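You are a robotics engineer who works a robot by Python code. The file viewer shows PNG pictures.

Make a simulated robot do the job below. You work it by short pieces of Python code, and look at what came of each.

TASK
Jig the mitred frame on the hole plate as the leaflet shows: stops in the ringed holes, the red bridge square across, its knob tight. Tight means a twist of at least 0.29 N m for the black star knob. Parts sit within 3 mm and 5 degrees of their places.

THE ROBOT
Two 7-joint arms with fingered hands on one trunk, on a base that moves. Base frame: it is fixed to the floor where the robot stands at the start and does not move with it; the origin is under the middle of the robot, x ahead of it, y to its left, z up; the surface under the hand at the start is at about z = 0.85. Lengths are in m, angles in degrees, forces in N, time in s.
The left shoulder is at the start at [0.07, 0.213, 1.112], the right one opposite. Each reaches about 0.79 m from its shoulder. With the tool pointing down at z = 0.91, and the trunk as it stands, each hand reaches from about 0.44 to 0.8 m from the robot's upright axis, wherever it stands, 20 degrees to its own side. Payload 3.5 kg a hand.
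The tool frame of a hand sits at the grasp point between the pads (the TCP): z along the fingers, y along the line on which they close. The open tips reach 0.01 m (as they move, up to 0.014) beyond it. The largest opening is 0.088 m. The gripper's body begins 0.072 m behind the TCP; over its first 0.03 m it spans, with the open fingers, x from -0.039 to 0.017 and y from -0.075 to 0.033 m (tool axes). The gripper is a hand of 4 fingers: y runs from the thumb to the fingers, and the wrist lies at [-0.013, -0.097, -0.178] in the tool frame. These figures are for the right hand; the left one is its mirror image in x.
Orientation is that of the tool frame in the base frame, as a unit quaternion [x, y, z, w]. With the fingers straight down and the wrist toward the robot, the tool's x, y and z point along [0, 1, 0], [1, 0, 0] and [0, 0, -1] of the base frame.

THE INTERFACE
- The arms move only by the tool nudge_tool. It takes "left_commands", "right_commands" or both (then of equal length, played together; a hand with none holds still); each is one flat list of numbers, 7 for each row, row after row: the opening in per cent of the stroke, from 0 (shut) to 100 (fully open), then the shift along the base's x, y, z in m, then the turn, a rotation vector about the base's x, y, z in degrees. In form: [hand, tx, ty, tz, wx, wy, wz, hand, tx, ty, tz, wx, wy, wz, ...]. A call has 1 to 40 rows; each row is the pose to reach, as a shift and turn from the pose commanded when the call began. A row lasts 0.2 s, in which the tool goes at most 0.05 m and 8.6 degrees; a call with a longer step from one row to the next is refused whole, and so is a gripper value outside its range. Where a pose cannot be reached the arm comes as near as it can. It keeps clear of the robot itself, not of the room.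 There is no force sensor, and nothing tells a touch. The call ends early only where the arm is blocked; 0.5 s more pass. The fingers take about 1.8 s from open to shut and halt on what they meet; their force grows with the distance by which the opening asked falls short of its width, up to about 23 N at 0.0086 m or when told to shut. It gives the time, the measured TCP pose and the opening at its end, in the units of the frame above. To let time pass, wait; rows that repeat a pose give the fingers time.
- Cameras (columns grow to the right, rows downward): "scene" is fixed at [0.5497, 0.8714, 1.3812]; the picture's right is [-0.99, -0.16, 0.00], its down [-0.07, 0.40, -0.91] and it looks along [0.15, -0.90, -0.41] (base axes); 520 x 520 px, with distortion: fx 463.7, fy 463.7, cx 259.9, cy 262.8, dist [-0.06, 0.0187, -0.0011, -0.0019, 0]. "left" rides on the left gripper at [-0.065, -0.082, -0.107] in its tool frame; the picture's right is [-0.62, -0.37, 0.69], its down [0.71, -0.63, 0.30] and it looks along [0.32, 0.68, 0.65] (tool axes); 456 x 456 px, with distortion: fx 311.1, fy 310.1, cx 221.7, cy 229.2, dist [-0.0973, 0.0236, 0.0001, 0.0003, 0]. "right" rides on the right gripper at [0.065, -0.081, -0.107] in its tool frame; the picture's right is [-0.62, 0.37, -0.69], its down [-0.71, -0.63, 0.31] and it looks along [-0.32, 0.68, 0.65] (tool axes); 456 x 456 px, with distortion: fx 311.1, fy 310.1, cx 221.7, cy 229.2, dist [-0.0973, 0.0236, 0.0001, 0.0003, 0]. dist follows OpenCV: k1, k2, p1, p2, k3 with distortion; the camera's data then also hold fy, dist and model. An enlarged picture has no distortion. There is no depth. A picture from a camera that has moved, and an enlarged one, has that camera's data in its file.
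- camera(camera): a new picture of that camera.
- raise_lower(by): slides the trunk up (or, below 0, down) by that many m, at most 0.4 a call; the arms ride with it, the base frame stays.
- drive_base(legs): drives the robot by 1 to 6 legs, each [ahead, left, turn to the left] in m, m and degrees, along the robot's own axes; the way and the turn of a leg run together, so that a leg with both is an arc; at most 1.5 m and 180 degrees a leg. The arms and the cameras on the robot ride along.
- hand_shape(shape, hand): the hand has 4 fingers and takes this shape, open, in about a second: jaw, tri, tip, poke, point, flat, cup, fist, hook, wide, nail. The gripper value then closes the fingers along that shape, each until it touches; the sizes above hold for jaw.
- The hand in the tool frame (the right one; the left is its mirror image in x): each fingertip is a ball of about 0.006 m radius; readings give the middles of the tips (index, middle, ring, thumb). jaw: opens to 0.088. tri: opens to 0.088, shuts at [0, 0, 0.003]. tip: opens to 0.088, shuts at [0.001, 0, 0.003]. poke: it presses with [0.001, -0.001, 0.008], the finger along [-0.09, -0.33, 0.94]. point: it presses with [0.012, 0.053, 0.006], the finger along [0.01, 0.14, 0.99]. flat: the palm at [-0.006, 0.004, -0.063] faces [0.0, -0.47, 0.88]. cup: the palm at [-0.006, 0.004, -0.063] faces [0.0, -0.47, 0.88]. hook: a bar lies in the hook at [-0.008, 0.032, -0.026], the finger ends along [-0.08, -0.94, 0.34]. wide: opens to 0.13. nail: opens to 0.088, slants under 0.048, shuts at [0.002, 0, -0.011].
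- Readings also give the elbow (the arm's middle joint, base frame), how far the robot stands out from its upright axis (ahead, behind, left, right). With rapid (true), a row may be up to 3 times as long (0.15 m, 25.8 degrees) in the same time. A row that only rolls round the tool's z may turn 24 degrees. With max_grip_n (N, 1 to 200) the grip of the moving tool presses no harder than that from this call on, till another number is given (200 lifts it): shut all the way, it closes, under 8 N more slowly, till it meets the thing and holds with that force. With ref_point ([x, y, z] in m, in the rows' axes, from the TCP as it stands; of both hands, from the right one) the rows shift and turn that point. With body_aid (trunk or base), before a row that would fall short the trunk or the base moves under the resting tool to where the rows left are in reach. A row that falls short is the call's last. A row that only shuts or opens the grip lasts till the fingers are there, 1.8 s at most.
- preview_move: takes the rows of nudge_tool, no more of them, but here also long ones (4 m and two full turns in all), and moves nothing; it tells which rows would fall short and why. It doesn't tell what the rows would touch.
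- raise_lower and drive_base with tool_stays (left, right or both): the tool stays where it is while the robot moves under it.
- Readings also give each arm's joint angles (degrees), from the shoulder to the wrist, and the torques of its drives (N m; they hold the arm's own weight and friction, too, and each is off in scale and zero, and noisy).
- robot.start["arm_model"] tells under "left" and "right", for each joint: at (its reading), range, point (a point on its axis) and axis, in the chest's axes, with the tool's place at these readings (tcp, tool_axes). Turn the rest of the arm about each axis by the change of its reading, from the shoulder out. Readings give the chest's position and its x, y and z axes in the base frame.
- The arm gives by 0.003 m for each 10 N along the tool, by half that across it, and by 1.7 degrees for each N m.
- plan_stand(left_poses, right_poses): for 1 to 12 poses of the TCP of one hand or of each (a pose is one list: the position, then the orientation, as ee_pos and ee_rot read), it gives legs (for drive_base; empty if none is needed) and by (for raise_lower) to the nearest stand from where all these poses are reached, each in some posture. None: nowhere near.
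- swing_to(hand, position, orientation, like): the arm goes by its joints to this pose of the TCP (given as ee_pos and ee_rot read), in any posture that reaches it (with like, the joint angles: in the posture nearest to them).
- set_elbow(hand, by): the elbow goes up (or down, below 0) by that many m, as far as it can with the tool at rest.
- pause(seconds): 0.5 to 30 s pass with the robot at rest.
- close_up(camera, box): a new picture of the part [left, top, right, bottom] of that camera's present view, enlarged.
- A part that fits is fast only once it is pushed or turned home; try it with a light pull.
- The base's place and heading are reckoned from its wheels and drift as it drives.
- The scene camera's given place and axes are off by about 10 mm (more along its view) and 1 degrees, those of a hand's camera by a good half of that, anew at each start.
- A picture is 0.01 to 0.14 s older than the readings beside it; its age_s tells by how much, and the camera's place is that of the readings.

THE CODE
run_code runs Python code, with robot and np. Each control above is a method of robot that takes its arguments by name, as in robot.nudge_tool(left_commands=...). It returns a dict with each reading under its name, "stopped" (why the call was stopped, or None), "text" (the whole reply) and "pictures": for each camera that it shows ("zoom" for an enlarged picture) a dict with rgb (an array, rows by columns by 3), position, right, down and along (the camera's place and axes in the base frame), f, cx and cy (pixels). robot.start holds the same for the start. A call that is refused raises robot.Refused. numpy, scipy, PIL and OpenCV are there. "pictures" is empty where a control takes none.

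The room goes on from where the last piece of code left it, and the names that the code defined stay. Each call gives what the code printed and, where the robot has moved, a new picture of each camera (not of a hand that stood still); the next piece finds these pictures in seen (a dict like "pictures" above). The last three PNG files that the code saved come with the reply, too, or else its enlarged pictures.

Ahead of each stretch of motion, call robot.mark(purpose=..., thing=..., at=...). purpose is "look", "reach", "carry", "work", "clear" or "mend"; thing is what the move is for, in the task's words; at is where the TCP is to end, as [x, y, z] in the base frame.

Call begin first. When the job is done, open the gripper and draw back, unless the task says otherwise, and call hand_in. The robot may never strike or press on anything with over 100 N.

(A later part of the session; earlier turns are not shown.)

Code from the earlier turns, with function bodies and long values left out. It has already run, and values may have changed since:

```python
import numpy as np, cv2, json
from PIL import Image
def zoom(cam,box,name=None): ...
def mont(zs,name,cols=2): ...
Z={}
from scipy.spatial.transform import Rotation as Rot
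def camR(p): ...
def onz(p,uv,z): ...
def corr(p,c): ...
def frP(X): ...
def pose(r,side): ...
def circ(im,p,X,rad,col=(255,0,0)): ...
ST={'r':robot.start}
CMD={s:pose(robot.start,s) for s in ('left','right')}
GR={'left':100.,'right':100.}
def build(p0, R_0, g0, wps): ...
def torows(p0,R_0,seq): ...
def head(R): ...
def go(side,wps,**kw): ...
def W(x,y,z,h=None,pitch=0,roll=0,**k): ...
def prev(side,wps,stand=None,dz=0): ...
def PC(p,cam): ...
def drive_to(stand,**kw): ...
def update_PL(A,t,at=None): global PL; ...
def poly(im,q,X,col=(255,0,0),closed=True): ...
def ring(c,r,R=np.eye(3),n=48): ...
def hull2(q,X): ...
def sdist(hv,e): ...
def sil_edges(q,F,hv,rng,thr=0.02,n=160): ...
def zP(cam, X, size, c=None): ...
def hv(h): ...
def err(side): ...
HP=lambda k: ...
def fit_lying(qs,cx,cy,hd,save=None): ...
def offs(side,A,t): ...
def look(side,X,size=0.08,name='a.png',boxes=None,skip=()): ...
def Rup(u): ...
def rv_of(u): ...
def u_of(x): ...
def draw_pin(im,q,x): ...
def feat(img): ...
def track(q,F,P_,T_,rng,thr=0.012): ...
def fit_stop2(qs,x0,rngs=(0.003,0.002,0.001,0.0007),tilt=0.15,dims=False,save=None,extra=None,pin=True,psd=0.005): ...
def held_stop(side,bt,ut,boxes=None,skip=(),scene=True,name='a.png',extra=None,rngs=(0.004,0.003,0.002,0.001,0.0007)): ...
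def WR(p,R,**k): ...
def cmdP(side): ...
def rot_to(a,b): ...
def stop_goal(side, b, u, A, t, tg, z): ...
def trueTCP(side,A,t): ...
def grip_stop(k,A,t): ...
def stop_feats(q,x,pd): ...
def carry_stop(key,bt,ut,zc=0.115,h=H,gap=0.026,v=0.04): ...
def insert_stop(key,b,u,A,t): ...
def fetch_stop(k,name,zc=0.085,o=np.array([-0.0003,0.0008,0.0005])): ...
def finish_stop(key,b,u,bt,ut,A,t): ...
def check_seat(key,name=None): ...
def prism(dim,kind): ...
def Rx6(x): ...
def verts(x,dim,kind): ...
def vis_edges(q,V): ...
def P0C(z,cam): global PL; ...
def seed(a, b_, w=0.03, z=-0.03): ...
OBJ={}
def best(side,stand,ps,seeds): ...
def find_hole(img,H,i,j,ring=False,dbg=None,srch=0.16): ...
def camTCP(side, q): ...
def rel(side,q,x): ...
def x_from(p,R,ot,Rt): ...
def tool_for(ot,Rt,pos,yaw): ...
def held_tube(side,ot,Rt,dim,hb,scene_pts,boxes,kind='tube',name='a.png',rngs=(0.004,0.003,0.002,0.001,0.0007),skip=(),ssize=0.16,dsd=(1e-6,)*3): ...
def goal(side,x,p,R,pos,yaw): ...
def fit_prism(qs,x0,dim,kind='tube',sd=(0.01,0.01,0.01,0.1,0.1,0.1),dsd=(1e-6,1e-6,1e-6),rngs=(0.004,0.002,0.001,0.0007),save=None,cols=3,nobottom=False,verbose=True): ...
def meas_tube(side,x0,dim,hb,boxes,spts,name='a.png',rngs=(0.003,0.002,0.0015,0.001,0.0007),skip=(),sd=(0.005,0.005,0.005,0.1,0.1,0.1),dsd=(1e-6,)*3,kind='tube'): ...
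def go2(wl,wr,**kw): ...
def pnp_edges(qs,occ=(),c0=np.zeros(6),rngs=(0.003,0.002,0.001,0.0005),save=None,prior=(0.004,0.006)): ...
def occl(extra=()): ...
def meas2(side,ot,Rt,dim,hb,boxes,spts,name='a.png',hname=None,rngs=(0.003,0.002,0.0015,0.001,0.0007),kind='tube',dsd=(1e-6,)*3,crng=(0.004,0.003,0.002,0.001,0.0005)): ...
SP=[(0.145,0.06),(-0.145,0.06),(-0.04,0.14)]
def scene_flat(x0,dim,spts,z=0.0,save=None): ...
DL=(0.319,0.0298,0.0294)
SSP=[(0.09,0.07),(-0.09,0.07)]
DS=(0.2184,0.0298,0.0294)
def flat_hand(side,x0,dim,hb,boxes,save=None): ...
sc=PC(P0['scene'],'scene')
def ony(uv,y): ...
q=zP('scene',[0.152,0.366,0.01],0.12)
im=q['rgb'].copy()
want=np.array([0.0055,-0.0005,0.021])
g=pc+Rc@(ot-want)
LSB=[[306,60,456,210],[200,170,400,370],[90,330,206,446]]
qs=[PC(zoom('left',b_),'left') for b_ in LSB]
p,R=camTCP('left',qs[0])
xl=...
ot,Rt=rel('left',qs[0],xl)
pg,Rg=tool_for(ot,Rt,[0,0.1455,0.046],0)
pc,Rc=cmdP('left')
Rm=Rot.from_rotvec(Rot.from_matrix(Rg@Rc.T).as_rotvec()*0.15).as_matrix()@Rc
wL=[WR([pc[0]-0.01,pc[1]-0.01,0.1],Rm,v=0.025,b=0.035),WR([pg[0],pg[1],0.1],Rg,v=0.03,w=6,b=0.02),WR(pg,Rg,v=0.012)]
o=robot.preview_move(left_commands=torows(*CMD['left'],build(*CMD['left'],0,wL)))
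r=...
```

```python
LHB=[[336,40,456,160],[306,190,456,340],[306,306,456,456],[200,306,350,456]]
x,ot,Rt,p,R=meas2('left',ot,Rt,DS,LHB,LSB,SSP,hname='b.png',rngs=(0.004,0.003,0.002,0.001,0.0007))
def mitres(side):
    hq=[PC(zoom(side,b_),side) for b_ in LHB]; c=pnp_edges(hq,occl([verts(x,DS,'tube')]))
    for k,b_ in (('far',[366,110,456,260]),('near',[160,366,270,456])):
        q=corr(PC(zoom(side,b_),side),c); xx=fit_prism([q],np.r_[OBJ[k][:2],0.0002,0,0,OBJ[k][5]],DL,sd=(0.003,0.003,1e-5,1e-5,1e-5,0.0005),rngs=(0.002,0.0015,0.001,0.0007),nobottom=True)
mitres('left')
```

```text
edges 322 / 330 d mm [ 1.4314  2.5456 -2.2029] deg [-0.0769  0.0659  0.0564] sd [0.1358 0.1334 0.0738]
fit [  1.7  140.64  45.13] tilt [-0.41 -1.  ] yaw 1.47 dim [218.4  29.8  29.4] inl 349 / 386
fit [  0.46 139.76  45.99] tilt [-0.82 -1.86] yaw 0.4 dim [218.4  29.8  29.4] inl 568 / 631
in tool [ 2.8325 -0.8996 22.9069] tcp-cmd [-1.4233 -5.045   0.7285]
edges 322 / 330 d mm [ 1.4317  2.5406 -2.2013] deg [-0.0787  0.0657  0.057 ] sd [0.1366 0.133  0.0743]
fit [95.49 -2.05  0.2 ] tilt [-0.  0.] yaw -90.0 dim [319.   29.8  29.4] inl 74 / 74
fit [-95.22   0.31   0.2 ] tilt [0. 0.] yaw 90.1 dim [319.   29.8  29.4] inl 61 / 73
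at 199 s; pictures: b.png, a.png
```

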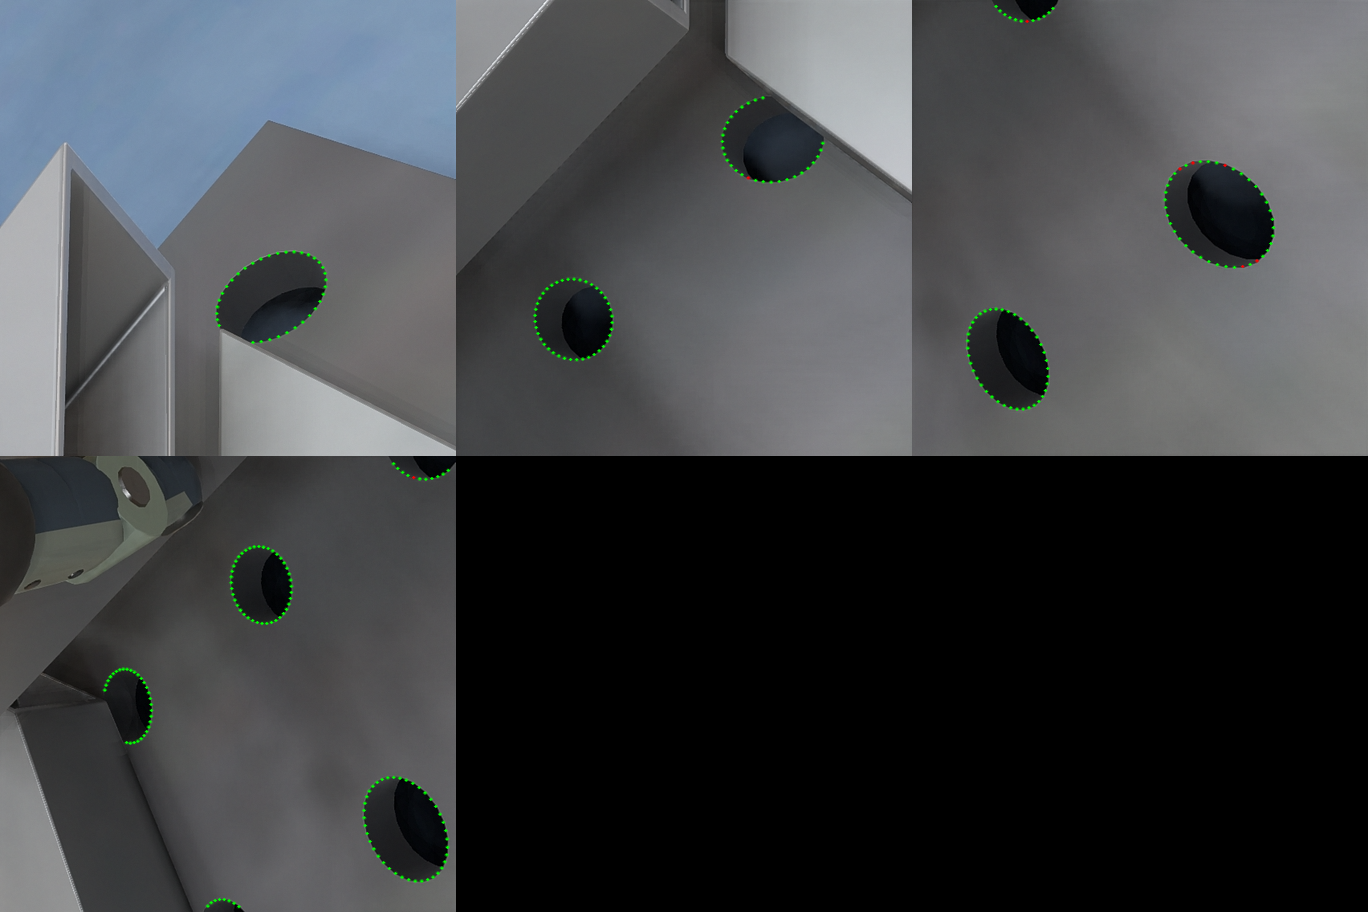

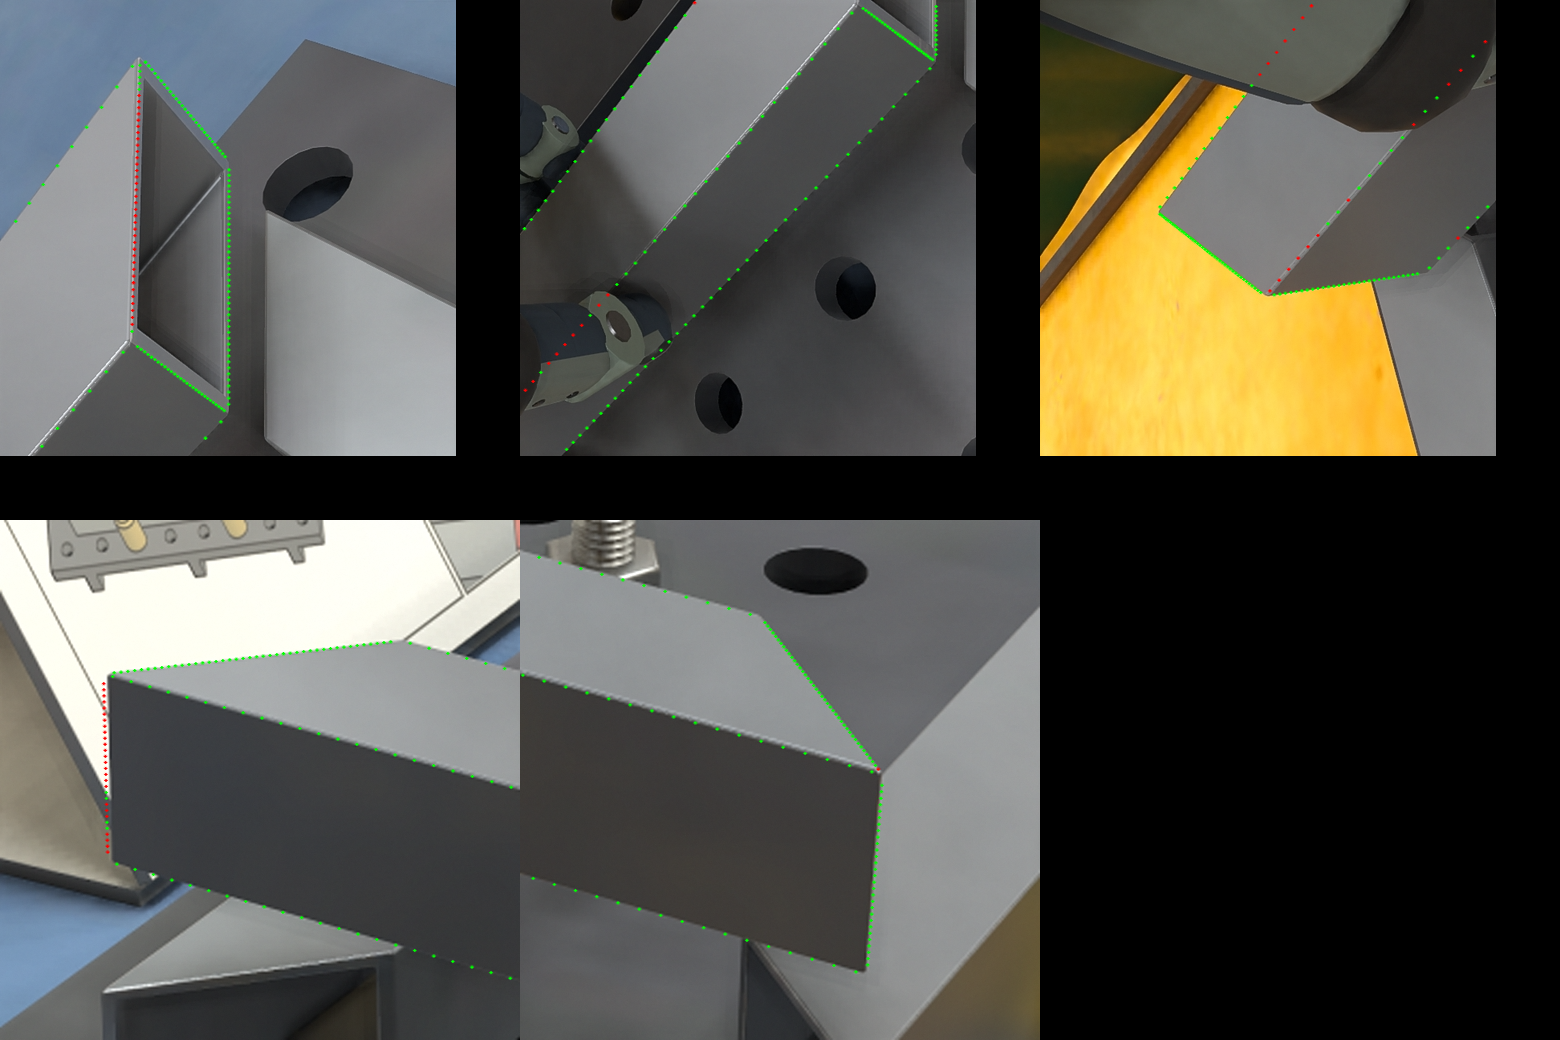

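```python
xm=x.copy(); xm[:3]=[0.0006,0.1399,0.0459]; xm[3:6]=np.radians([-0.7,-1.75,0.6])
pn,Rn=goal('left',xm,p,R,[0.0007,0.1442,0.034],0)
r=go('left',[WR(pn+[0,0,0.005],Rn,n=2),WR(pn,Rn,n=1)])
x,ot,Rt,p,R=meas2('left',ot,Rt,DS,LHB,LSB,SSP,crng=(0.004,0.003,0.002,0.001,0.0005))
```

```text
t=199.9 left plate [0.0065 0.1485 0.0579] head 89.23 zaxis [-0.0856  0.0169 -0.9962] open 0.0197 meas-cmd(mm) [-0.3008 -1.2327  1.9623] q [135.5, -13.6, 32.9, 94.0, 70.9, -45.7, 71.4] stopped None
edges 301 / 315 d mm [ 0.7189  1.3131 -1.8367] deg [ 0.0025  0.0749 -0.0225] sd [0.1208 0.1266 0.0642]
fit [  3.09 146.14  35.15] tilt [0.65 0.2 ] yaw 1.38 dim [218.4  29.8  29.4] inl 341 / 385
fit [  1.82 145.37  35.64] tilt [ 0.18 -0.64] yaw 0.39 dim [218.4  29.8  29.4] inl 567 / 615
in tool [ 2.7036 -0.8911 23.1775] tcp-cmd [-0.3597 -3.844   2.5858]
at 200 s; pictures: scene, left, a.png
```

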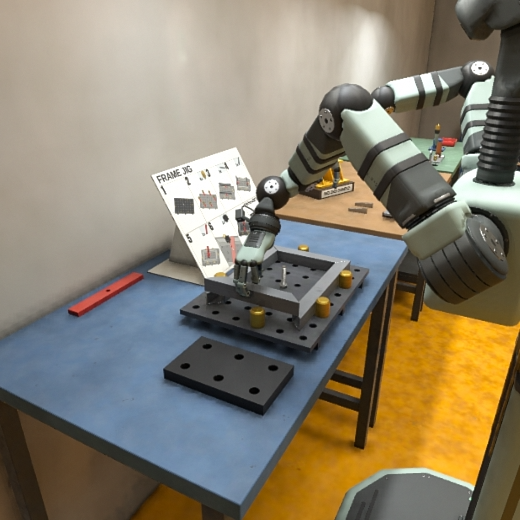

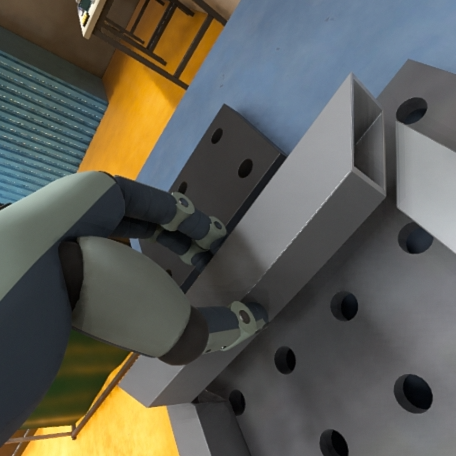

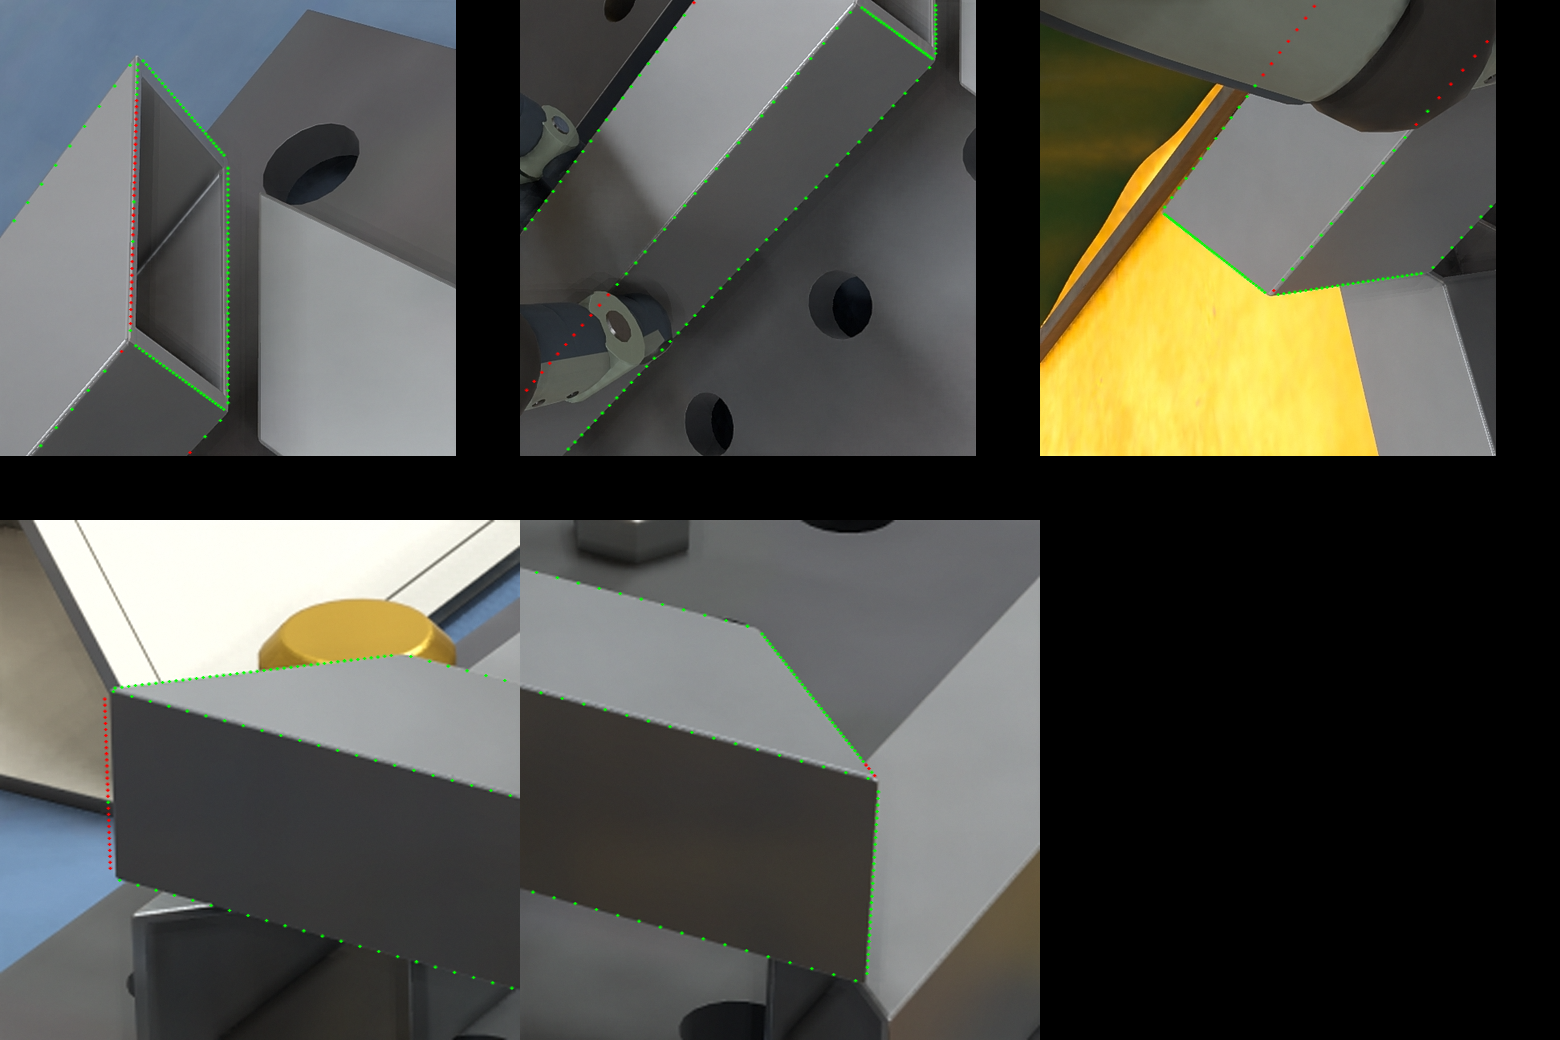

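```python
xm=x.copy(); xm[:3]=[0.0018,0.1454,0.0356]; xm[3:6]=np.radians([0.2,-0.55,0.5])
pn,Rn=goal('left',xm,p,R,[0.0009,0.1444,0.033],0)
r=go('left',[WR(pn,Rn,n=1),WR(pn+[0,0,-0.009],Rn,v=0.003)])
x,ot,Rt,p,R=meas2('left',ot,Rt,DS,LHB,LSB,SSP,crng=(0.004,0.003,0.002,0.001,0.0005))
```

```text
t=201.3 left plate [0.0073 0.1485 0.0457] head 88.40 zaxis [-0.0973  0.0157 -0.9951] open 0.0197 meas-cmd(mm) [ 1.1023 -0.2358  1.41  ] q [133.8, -13.4, 32.9, 94.1, 70.0, -44.4, 72.0] stopped None
edges 282 / 298 d mm [ 0.3235  1.3799 -1.8358] deg [-0.0365  0.0815  0.083 ] sd [0.1093 0.1123 0.0534]
fit [  2.07 146.85  21.68] tilt [2.07 1.96] yaw 1.44 dim [218.4  29.8  29.4] inl 283 / 337
fit [  2.13 145.49  21.95] tilt [-0.02  1.41] yaw 0.91 dim [218.4  29.8  29.4] inl 361 / 433
in tool [ 1.6123  0.06   24.2168] tcp-cmd [-0.0916 -3.6443  1.6016]
at 201 s; pictures: scene, left, a.png
```

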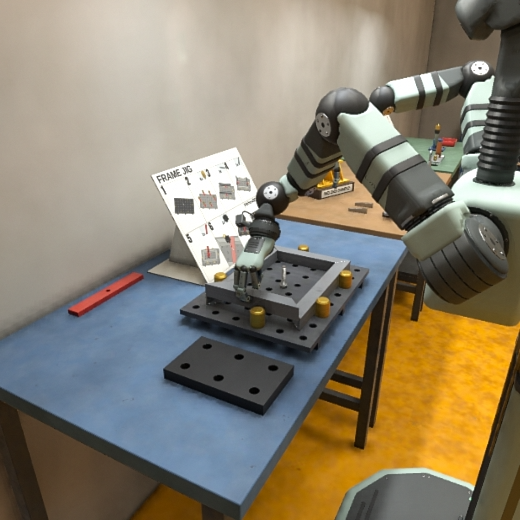

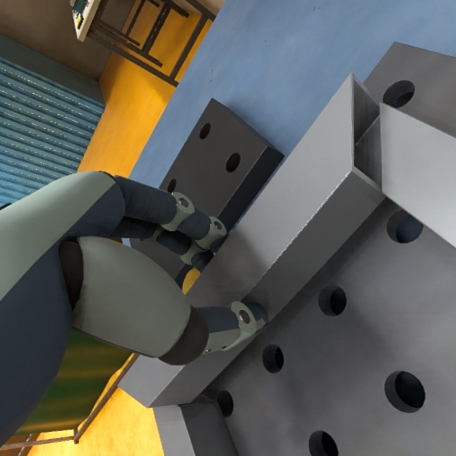

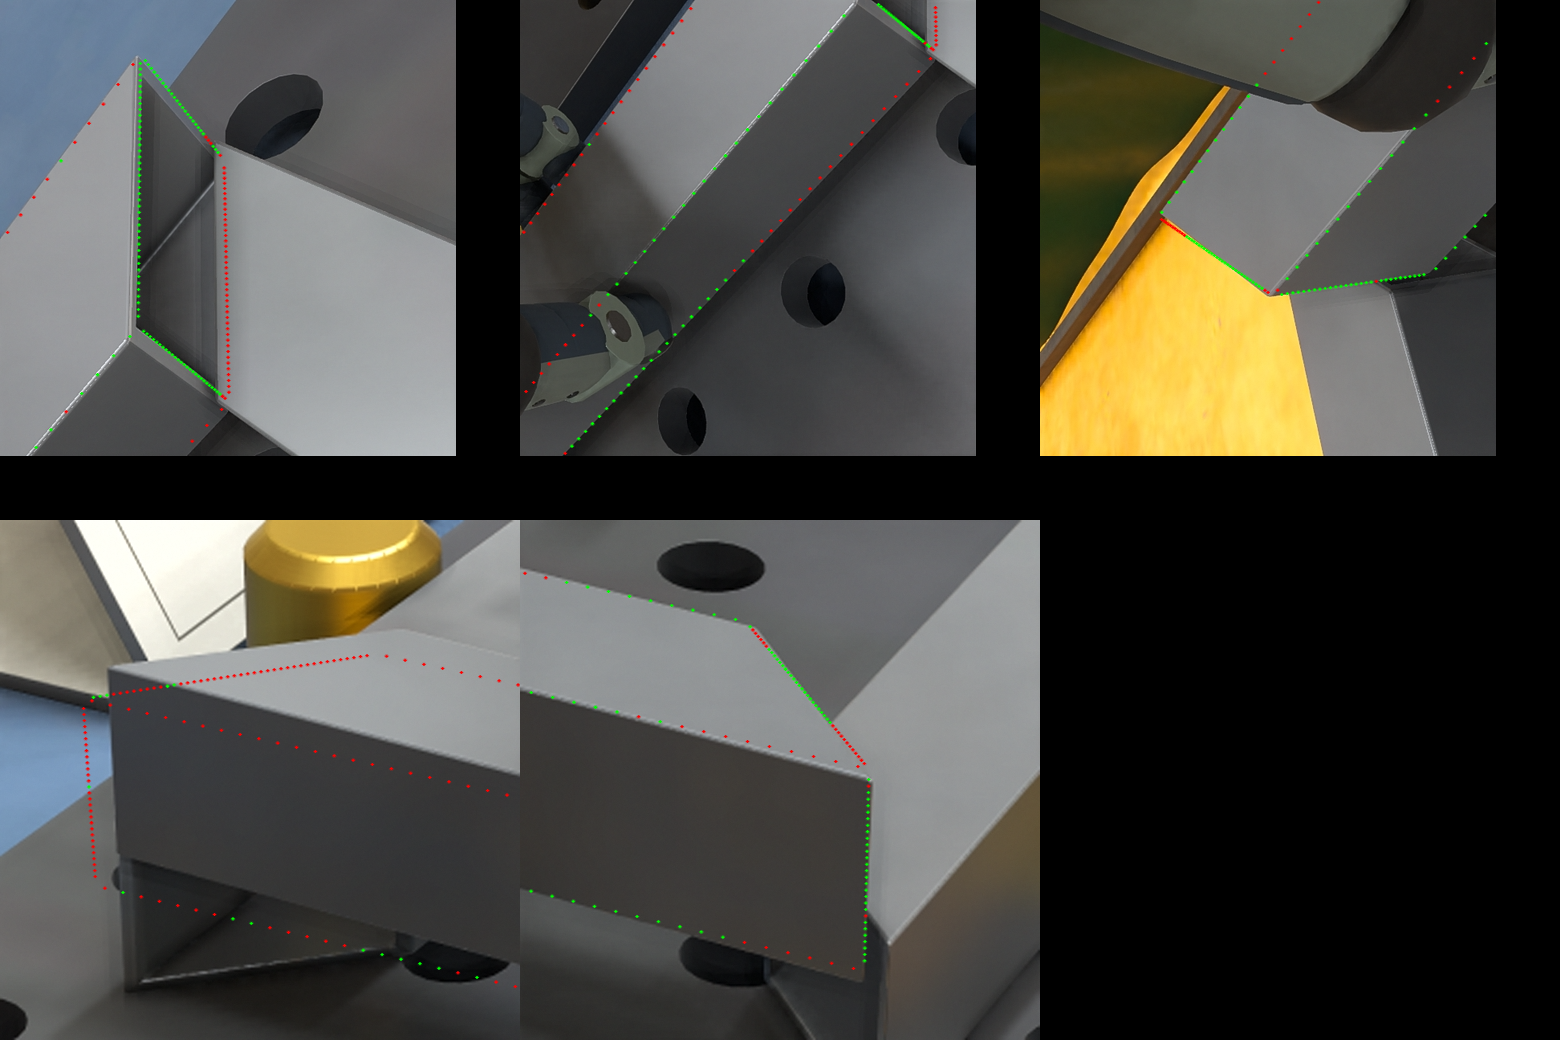

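```python
pc,Rc=cmdP('left')
r=go('left',[WR(pc+[-0.0006,0,-0.018],Rc,v=0.006),WR(pc+[-0.0008,0,-0.0255],Rc,v=0.003)])
OBJ['left']=scene_flat([0.0004,0.1446,0,0,0,0],DS,SSP,save='a.png')
hq=[PC(zoom('left',b_),'left') for b_ in LHB]; c=pnp_edges(hq,occl(),rngs=(0.005,0.003,0.002,0.001,0.0005)); p,R=camTCP('left',corr(hq[0],c)); print(p,(p-cmdP('left')[0])*1000)
zoom('scene',[195,265,335,345],'b.png')
```

```text
t=202.7 left plate [0.0052 0.1466 0.0223] head 88.40 zaxis [-0.0973  0.0157 -0.9951] open 0.0199 meas-cmd(mm) [-0.2102 -2.1086  3.51  ] q [130.6, -13.3, 32.9, 94.5, 68.9, -41.7, 75.0] stopped None
fit [ -0.92 144.1    0.  ] tilt [-0. -0.] yaw -0.31 dim [218.4  29.8  29.4] inl 214 / 248
edges 169 / 188 d mm [ 0.7306  0.474  -2.2211] deg [-0.0691  0.1276  0.183 ] sd [0.1007 0.1042 0.0394]
[0.0039 0.145  0.0224] [-1.4658 -3.7168  3.5825]
at 203 s; pictures: scene, left, a.png, b.png
```

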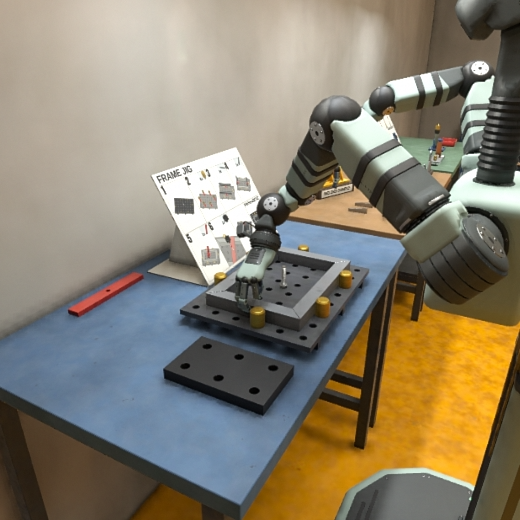

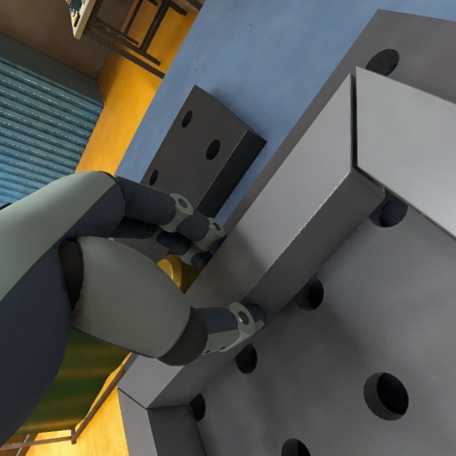

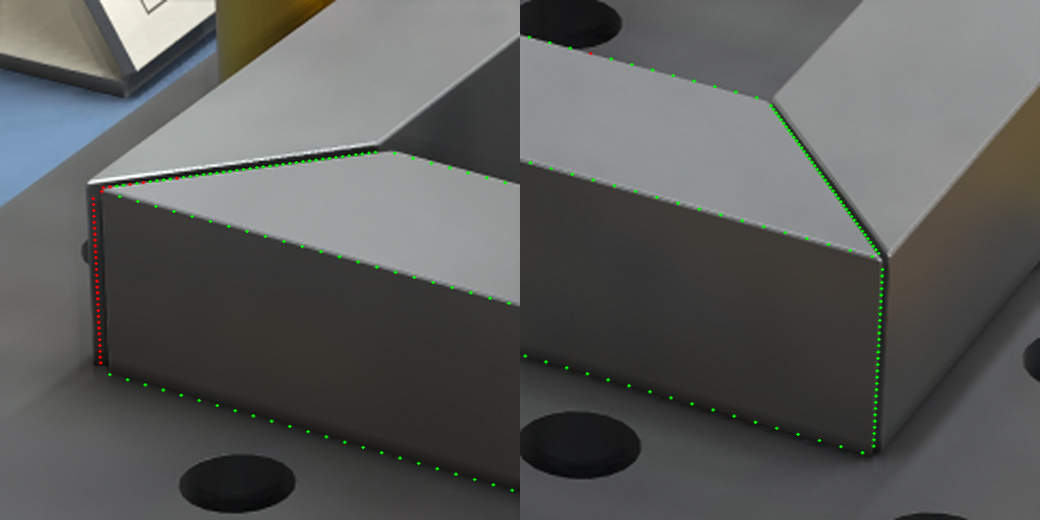

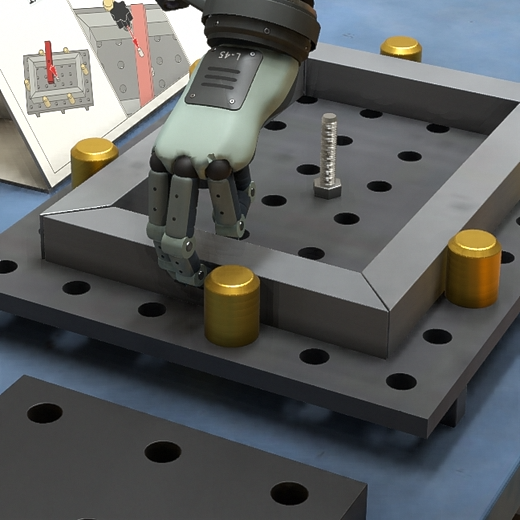

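```python
qb=PC(zoom('scene',[55,255,160,335],'a.png'),'scene'); print(qb['rgb'].shape)
im=qb['rgb'].copy()
for xx,col in ((0.40,(0,255,0)),(0.42,(255,255,0)),(0.44,(0,255,255))): poly(im,qb,np.array([[xx,0.05,-0.0316],[xx,0.33,-0.0316]]),col,False)
Image.fromarray(im).save('a.png')
xb=fit_prism([qb],np.r_[OBJ['BR'][:2],-0.0316,0,0,OBJ['BR'][5]],(0.22,0.032,0.011),kind='bar',sd=(0.005,0.005,1e-5,1e-5,1e-5,0.02),dsd=(0.002,0.002,0.002))
SE={'left':[np.array([130,20,20,90,20,-10,-20.])],'right':[np.array([130,20,-20,90,-20,-10,20.]),np.array([135,10,30,100,30,-10,0.])]}
J={'BRp':('left',(0.377,0.183,-0.023,1)),'BRu':('left',(0.377,0.183,0.05,1)),'BRd':('left',(0,0,0.04,-90)),'BRd2':('left',(0,0,0.04,90)),'Kp':('right',(0.277,-0.466,0.0,-10))}
for h in (120,90,60,30,0,-30,-60,-90,-120): J[h]=('right',(0,0,0.07,h))
print(list(J))
for st_ in [(-0.35,0.0,0,1.111),(-0.37,0.0,-5,1.111),(-0.36,-0.03,-5,1.111),(-0.39,0.0,-12,1.111),(-0.42,0.0,0,1.111),(-0.42,-0.05,10,1.111),(-0.45,-0.1,20,1.111),(-0.45,0.0,20,1.111),(-0.5,0.0,25,1.111)]:
    print(st_,[best(s,st_,p,SE[s]) for s,p in J.values()])
```

```text
(520, 520, 3)
fit [375.75 183.19 -31.6 ] tilt [-0. -0.] yaw 91.11 dim [220.23  32.04  11.24] inl 331 / 357
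['BRp', 'BRu', 'BRd', 'BRd2', 'Kp', 120, 90, 60, 30, 0, -30, -60, -90, -120]
(-0.35, 0.0, 0, 1.111) [26, 26, 18, -18, 49, 30, 18, 8, 4, 9, 8, 0, -18, -25]
(-0.37, 0.0, -5, 1.111) [31, 31, 18, -5, 47, 29, 27, 16, 12, 16, 5, -15, -47, -60]
(-0.36, -0.03, -5, 1.111) [36, 36, 13, 3, 50, 26, 27, 18, 15, 12, 0, -36, -74, -75]
(-0.39, 0.0, -12, 1.111) [40, 40, 16, 4, -9, 21, 27, 27, 22, 13, 0, -46, -97, -102]
(-0.42, 0.0, 0, 1.111) [-44, -39, 34, -38, 18, 32, 32, 23, 18, 20, 9, -6, -43, -55]
(-0.42, -0.05, 10, 1.111) [-79, -75, 31, -48, 52, 34, 28, 19, 15, 20, 8, -4, -36, -35]
(-0.45, -0.1, 20, 1.111) [-148, -144, 24, -93, 50, 35, 29, 22, 19, 21, 10, -2, -41, -21]
(-0.45, 0.0, 20, 1.111) [-146, -142, 14, -189, 38, 25, 21, 12, 6, 9, 18, 15, 10, 9]
(-0.5, 0.0, 25, 1.111) [-215, -209, 2, -258, -21, 26, 25, 18, 12, 14, 23, 19, 13, 10]
at 203 s; pictures: a.png
```

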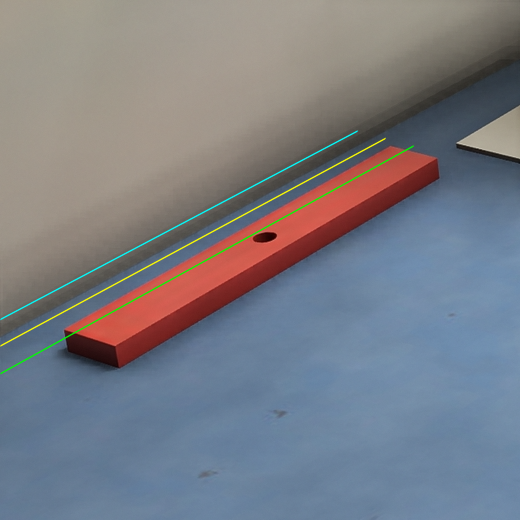

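```python
qw=PC(zoom('scene',[100,440,180,520],'a.png'),'scene')
qw2=PC(zoom('scene',[0,300,220,520],'b.png'),'scene')
qk=PC(zoom('right',[205,130,295,220],'c.png'),'right')
for uv in [(131,518),(160,486)]: print(onz(sc,uv,-0.885))
```

```text
[[ 0.4391  0.1743 -0.885 ]]
[[ 0.436   0.0279 -0.885 ]]
at 203 s; pictures: a.png, b.png, c.png
```

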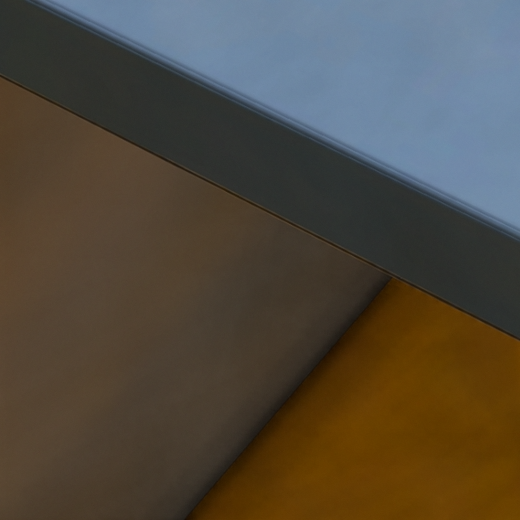

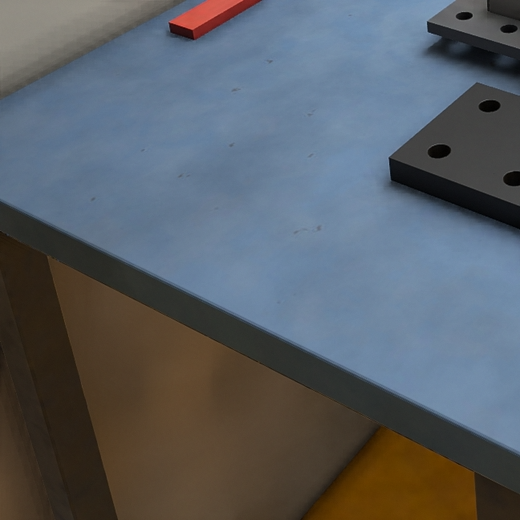

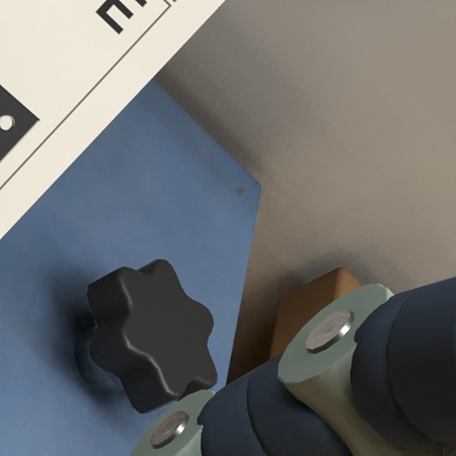

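```python
OBJ['BR']=xb; DB=(0.2202,0.032,0.0112)
standE=(-0.37,0.0,-5)
pc,Rc=cmdP('left')
robot.mark(purpose='clear',thing='left short tube',at=frP([0.03,0.13,0.12]).tolist())
go('left',[dict(g=49,n=1)])
r=go('left',[WR(pc+[0.003,0,0.06],Rc,v=0.02,b=0.02),W(0.03,0.13,0.12,-10,g=56)])
for k,dm,sp in (('near',DL,SP),('far',DL,SP),('right',DS,SSP),('left',DS,SSP)): OBJ[k]=scene_flat(OBJ[k],dm,sp)
o=prev('left',[W(0.115,0.125,0.12,-15),W(0.372,0.183,0.05,1,2),W(0.372,0.183,-0.023,1,2),W(0.372,0.183,0.03,1,2),W(0.25,0.22,0.1,1),W(0.08,0.15,0.11,-20),W(0,0,0.11,-90),W(0,0,0.038,-90),W(0,0,0.11,-90)],standE)
CMD['right']=pose(ST['r'],'right')
o=prev('right',[W(0.277,-0.466,0.08,-10),W(0.277,-0.466,0.0,-10),W(0.277,-0.466,0.08,-10)],standE)
```

```text
t=204.3 left plate [0.0049 0.1493 0.0201] head 88.52 zaxis [-0.099   0.0133 -0.995 ] open 0.0432 meas-cmd(mm) [-0.472   0.5469  1.31  ] q [130.3, -13.3, 32.8, 94.4, 68.7, -41.6, 75.0] stopped None
t=208.3 left plate [0.0303 0.1294 0.12  ] head -10.29 zaxis [-0.0013 -0.0015 -1.    ] open 0.0488 meas-cmd(mm) [ 0.2595 -0.568  -0.0034] q [157.0, 19.8, 30.8, 123.7, 29.9, -2.0, -8.7] stopped None
fit [-95.53   0.24   0.  ] tilt [-0. -0.] yaw 90.03 dim [319.   29.8  29.4] inl 521 / 570
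fit [95.18 -1.03 -0.  ] tilt [ 0. -0.] yaw -90.07 dim [319.   29.8  29.4] inl 461 / 503
fit [  -0.94 -144.62    0.  ] tilt [-0. -0.] yaw 180.43 dim [218.4  29.8  29.4] inl 219 / 251
fit [ -1.58 143.99  -0.  ] tilt [-0.  0.] yaw -0.78 dim [218.4  29.8  29.4] inl 230 / 247
every row is in reach
left fingertips at the last pose, as now bent (base frame): [[0.557, -0.065, 0.991], [0.57, -0.067, 0.992], [0.593, -0.036, 1.041], [0.578, -0.006, 0.993]]
every row is in reach
right fingertips at the last pose, as now bent (base frame): [[0.759, -0.564, 0.961], [0.753, -0.578, 0.961], [0.748, -0.591, 0.963], [0.699, -0.544, 0.961]]
at 208 s; pictures: scene, left, 1014_zoom.png, 1016_zoom.png, 1018_zoom.png
```

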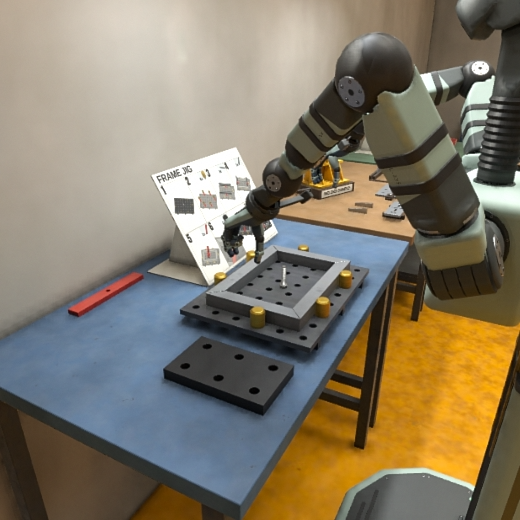

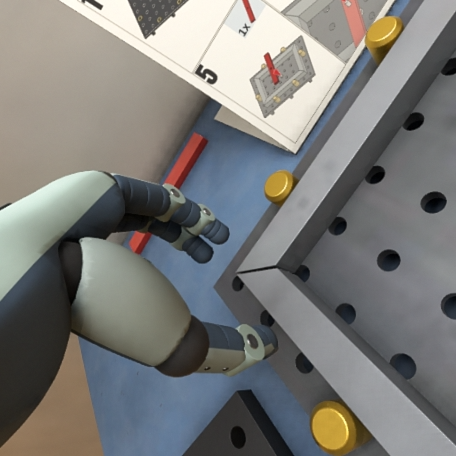

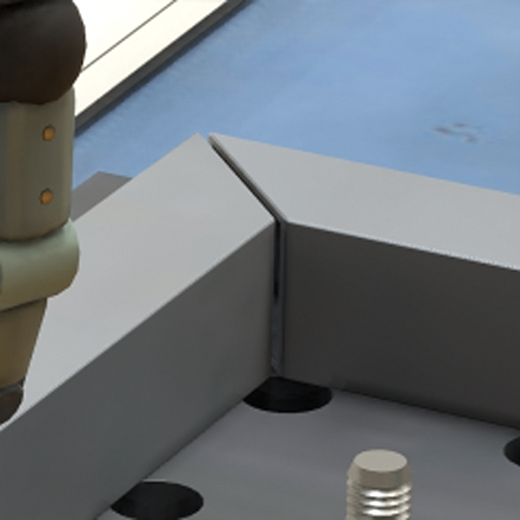

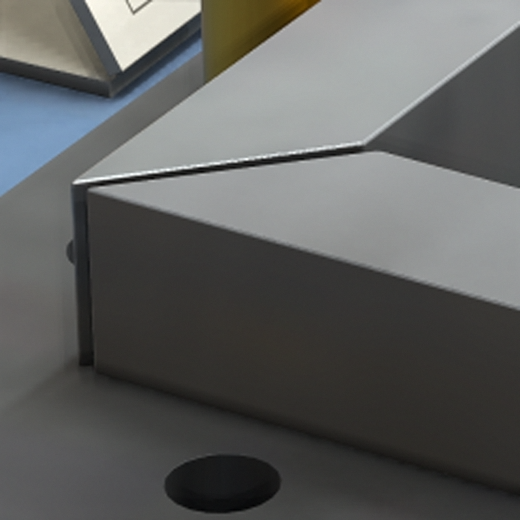

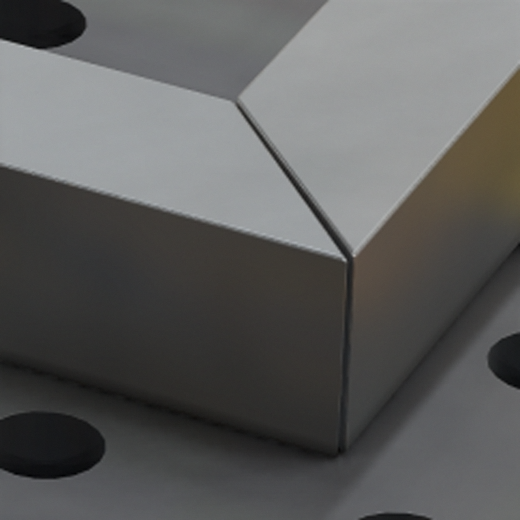

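```python
def relocate(side,hb,save=None,apply=True):
    hq=[PC(zoom(side,b_),side) for b_ in hb]; c=pnp_edges(hq,occl(),rngs=(0.006,0.005,0.004,0.003,0.002,0.001,0.0005),save=save,prior=(0.006,0.008))
    q=hq[0]; q2=corr(q,c); A=camR(q2)@camR(q).T; t=q2['position']-A@q['position']; tcp=camTCP(side,q)[0]
    print('true-believed at TCP',(A@tcp+t-tcp)*1000,'rot',np.degrees(Rot.from_matrix(A).as_rotvec()))
    return c,A,t,tcp
c,A,t,tcp=relocate('left',[[306,40,456,190],[306,170,456,320],[250,280,430,456]])
xb2=fit_prism([corr(PC(zoom('left',[120,120,240,240]),'left'),c),qb],xb[:6],DB,kind='bar',sd=(0.005,0.005,0.002,1e-5,1e-5,0.02))
robot.mark(purpose='reach',thing='red bridge',at=frP([0.3758,0.1832,-0.023]).tolist())
r=drive_to(standE)
```

```text
edges 352 / 359 d mm [ 0.5819 -1.0838 -2.1205] deg [-0.0557  0.0799  0.1614] sd [0.2492 0.215  0.1107]
true-believed at TCP [-1.4382 -1.581   1.2042] rot [ 0.1034  0.1278 -0.0922]
fit [375.69 183.21 -31.56] tilt [-0. -0.] yaw 91.06 dim [220.2  32.   11.2] inl 517 / 564
leg [0.0777 0.0026 0.    ] -4.824884347206492 stand [-0.3722  0.0004 -4.6751] stopped None
at 210 s; pictures: scene, right, left, 1023_zoom.png, 1024_zoom.png, 1025_zoom.png
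```

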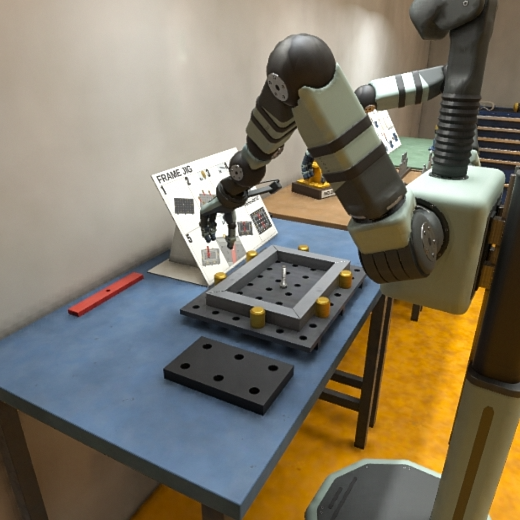

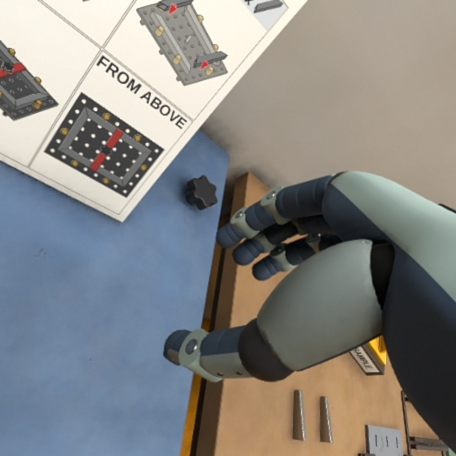

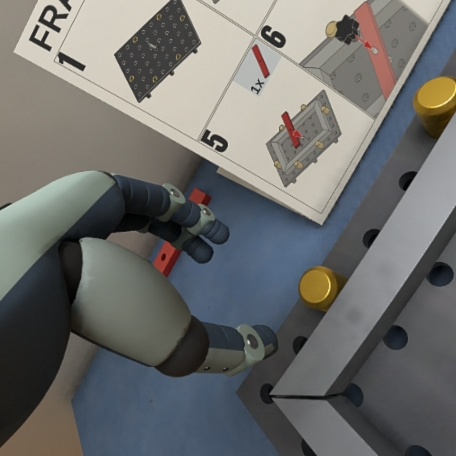

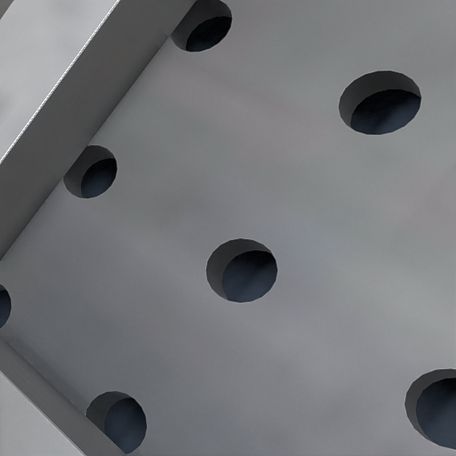

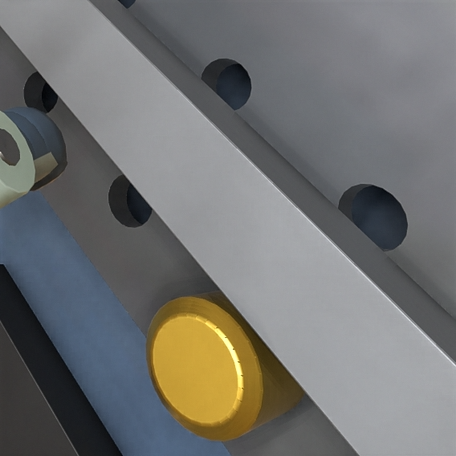

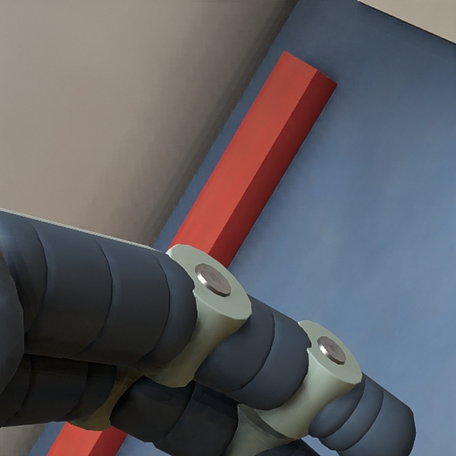

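```python
c,A,t,tcp=relocate('left',[[336,150,456,270],[336,250,456,370],[240,320,376,456]],save='b.png')
update_PL(A,t,at=tcp)
CMD['left']=pose(robot.pause(seconds=0.5),'left') if False else CMD['left']
Z['k3']=PC(zoom('right',[170,162,230,222]),'right')
r=go('left',[W(0.22,0.178,0.11,0,b=0.05),W(0.366,0.183,0.06,1,2,g=55,b=0.03,v=0.035),W(0.370,0.183,0.005,1,2,v=0.018)])
BB=[[266,20,446,200],[190,170,350,330],[100,330,210,440]]
```

```text
edges 194 / 197 d mm [ 1.1868 -3.4162  3.0809] deg [-0.0207  0.2902  0.2096] sd [0.28   0.2163 0.1431]
true-believed at TCP [ 2.7199 -3.3504 -2.2818] rot [ 0.0399  0.2874 -0.2106]
PL [  0.6344  -0.0876   0.8863 -18.4142   0.05  ]
t=213.2 left plate [0.3723 0.1818 0.0056] head 0.84 zaxis [ 0.0351  0.0045 -0.9994] open 0.0489 meas-cmd(mm) [ 2.3261 -1.1827  0.627 ] q [111.4, 11.2, 19.3, 53.6, 19.6, -16.4, -18.1] stopped None
at 213 s; pictures: scene, left, b.png
```

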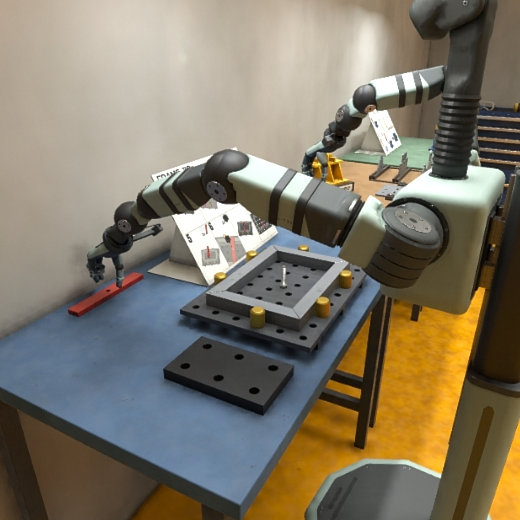

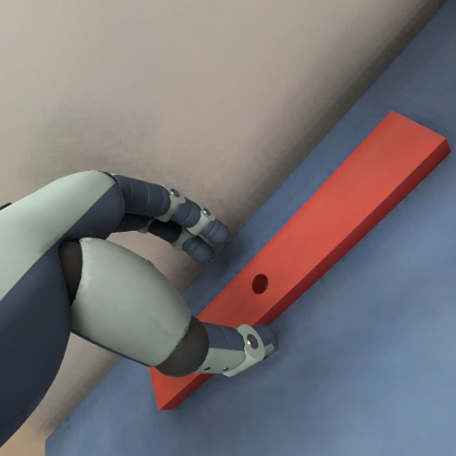

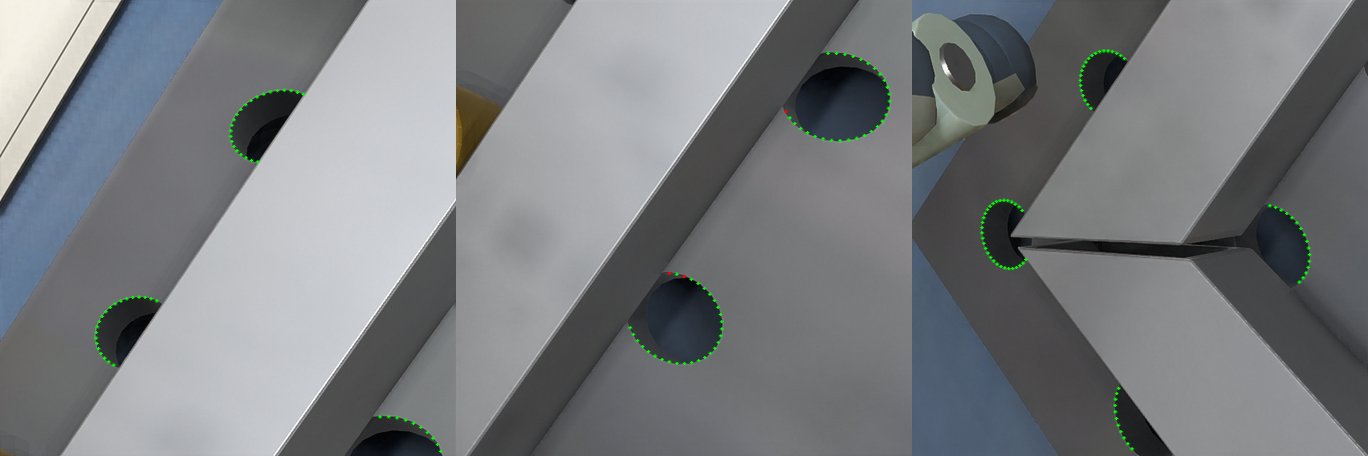

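```python
BB=[[316,80,456,220],[200,170,360,330],[120,330,220,430]]
qs=[PC(zoom('left',b_),'left') for b_ in BB]
xl=fit_prism(qs,xb[:6],DB,kind='bar',sd=(0.01,0.01,0.005,0.003,0.003,0.02),save='a.png',rngs=(0.004,0.003,0.002,0.001,0.0007))
ot,Rt=rel('left',qs[0],xl); p,R=camTCP('left',qs[0]); print(ot*1000,np.degrees(xl[5])-90-head(R),(p-cmdP('left')[0])*1000,'true tcp',(xb[:3]-R@ot)*1000)
q=zP('scene',[0.376,0.183,0.0],0.12); im=q['rgb'].copy()
for t_ in xb[:3]-R@ot+np.array(ST['r']['left_fingertips'])@R.T: circ(im,q,t_,0.006,(0,255,255))
qh=PC(zoom('left',[235,260,285,310]),'left'); im2=qh['rgb'].copy(); poly(im2,qh,ring(xl[:3]+[0,0,DB[2]],0.006),(0,255,0))
mont([im,im2],'b.png')
```

```text
fit [379.06 182.46 -34.52] tilt [0.07 0.07] yaw 91.08 dim [220.2  32.   11.2] inl 258 / 263
[-1.3088  6.9757 39.0581] 0.16871190625274612 [ 0.7986  0.4259 -0.7045] true tcp [367.4902 184.1633   7.2146]
at 213 s; pictures: a.png, b.png
```

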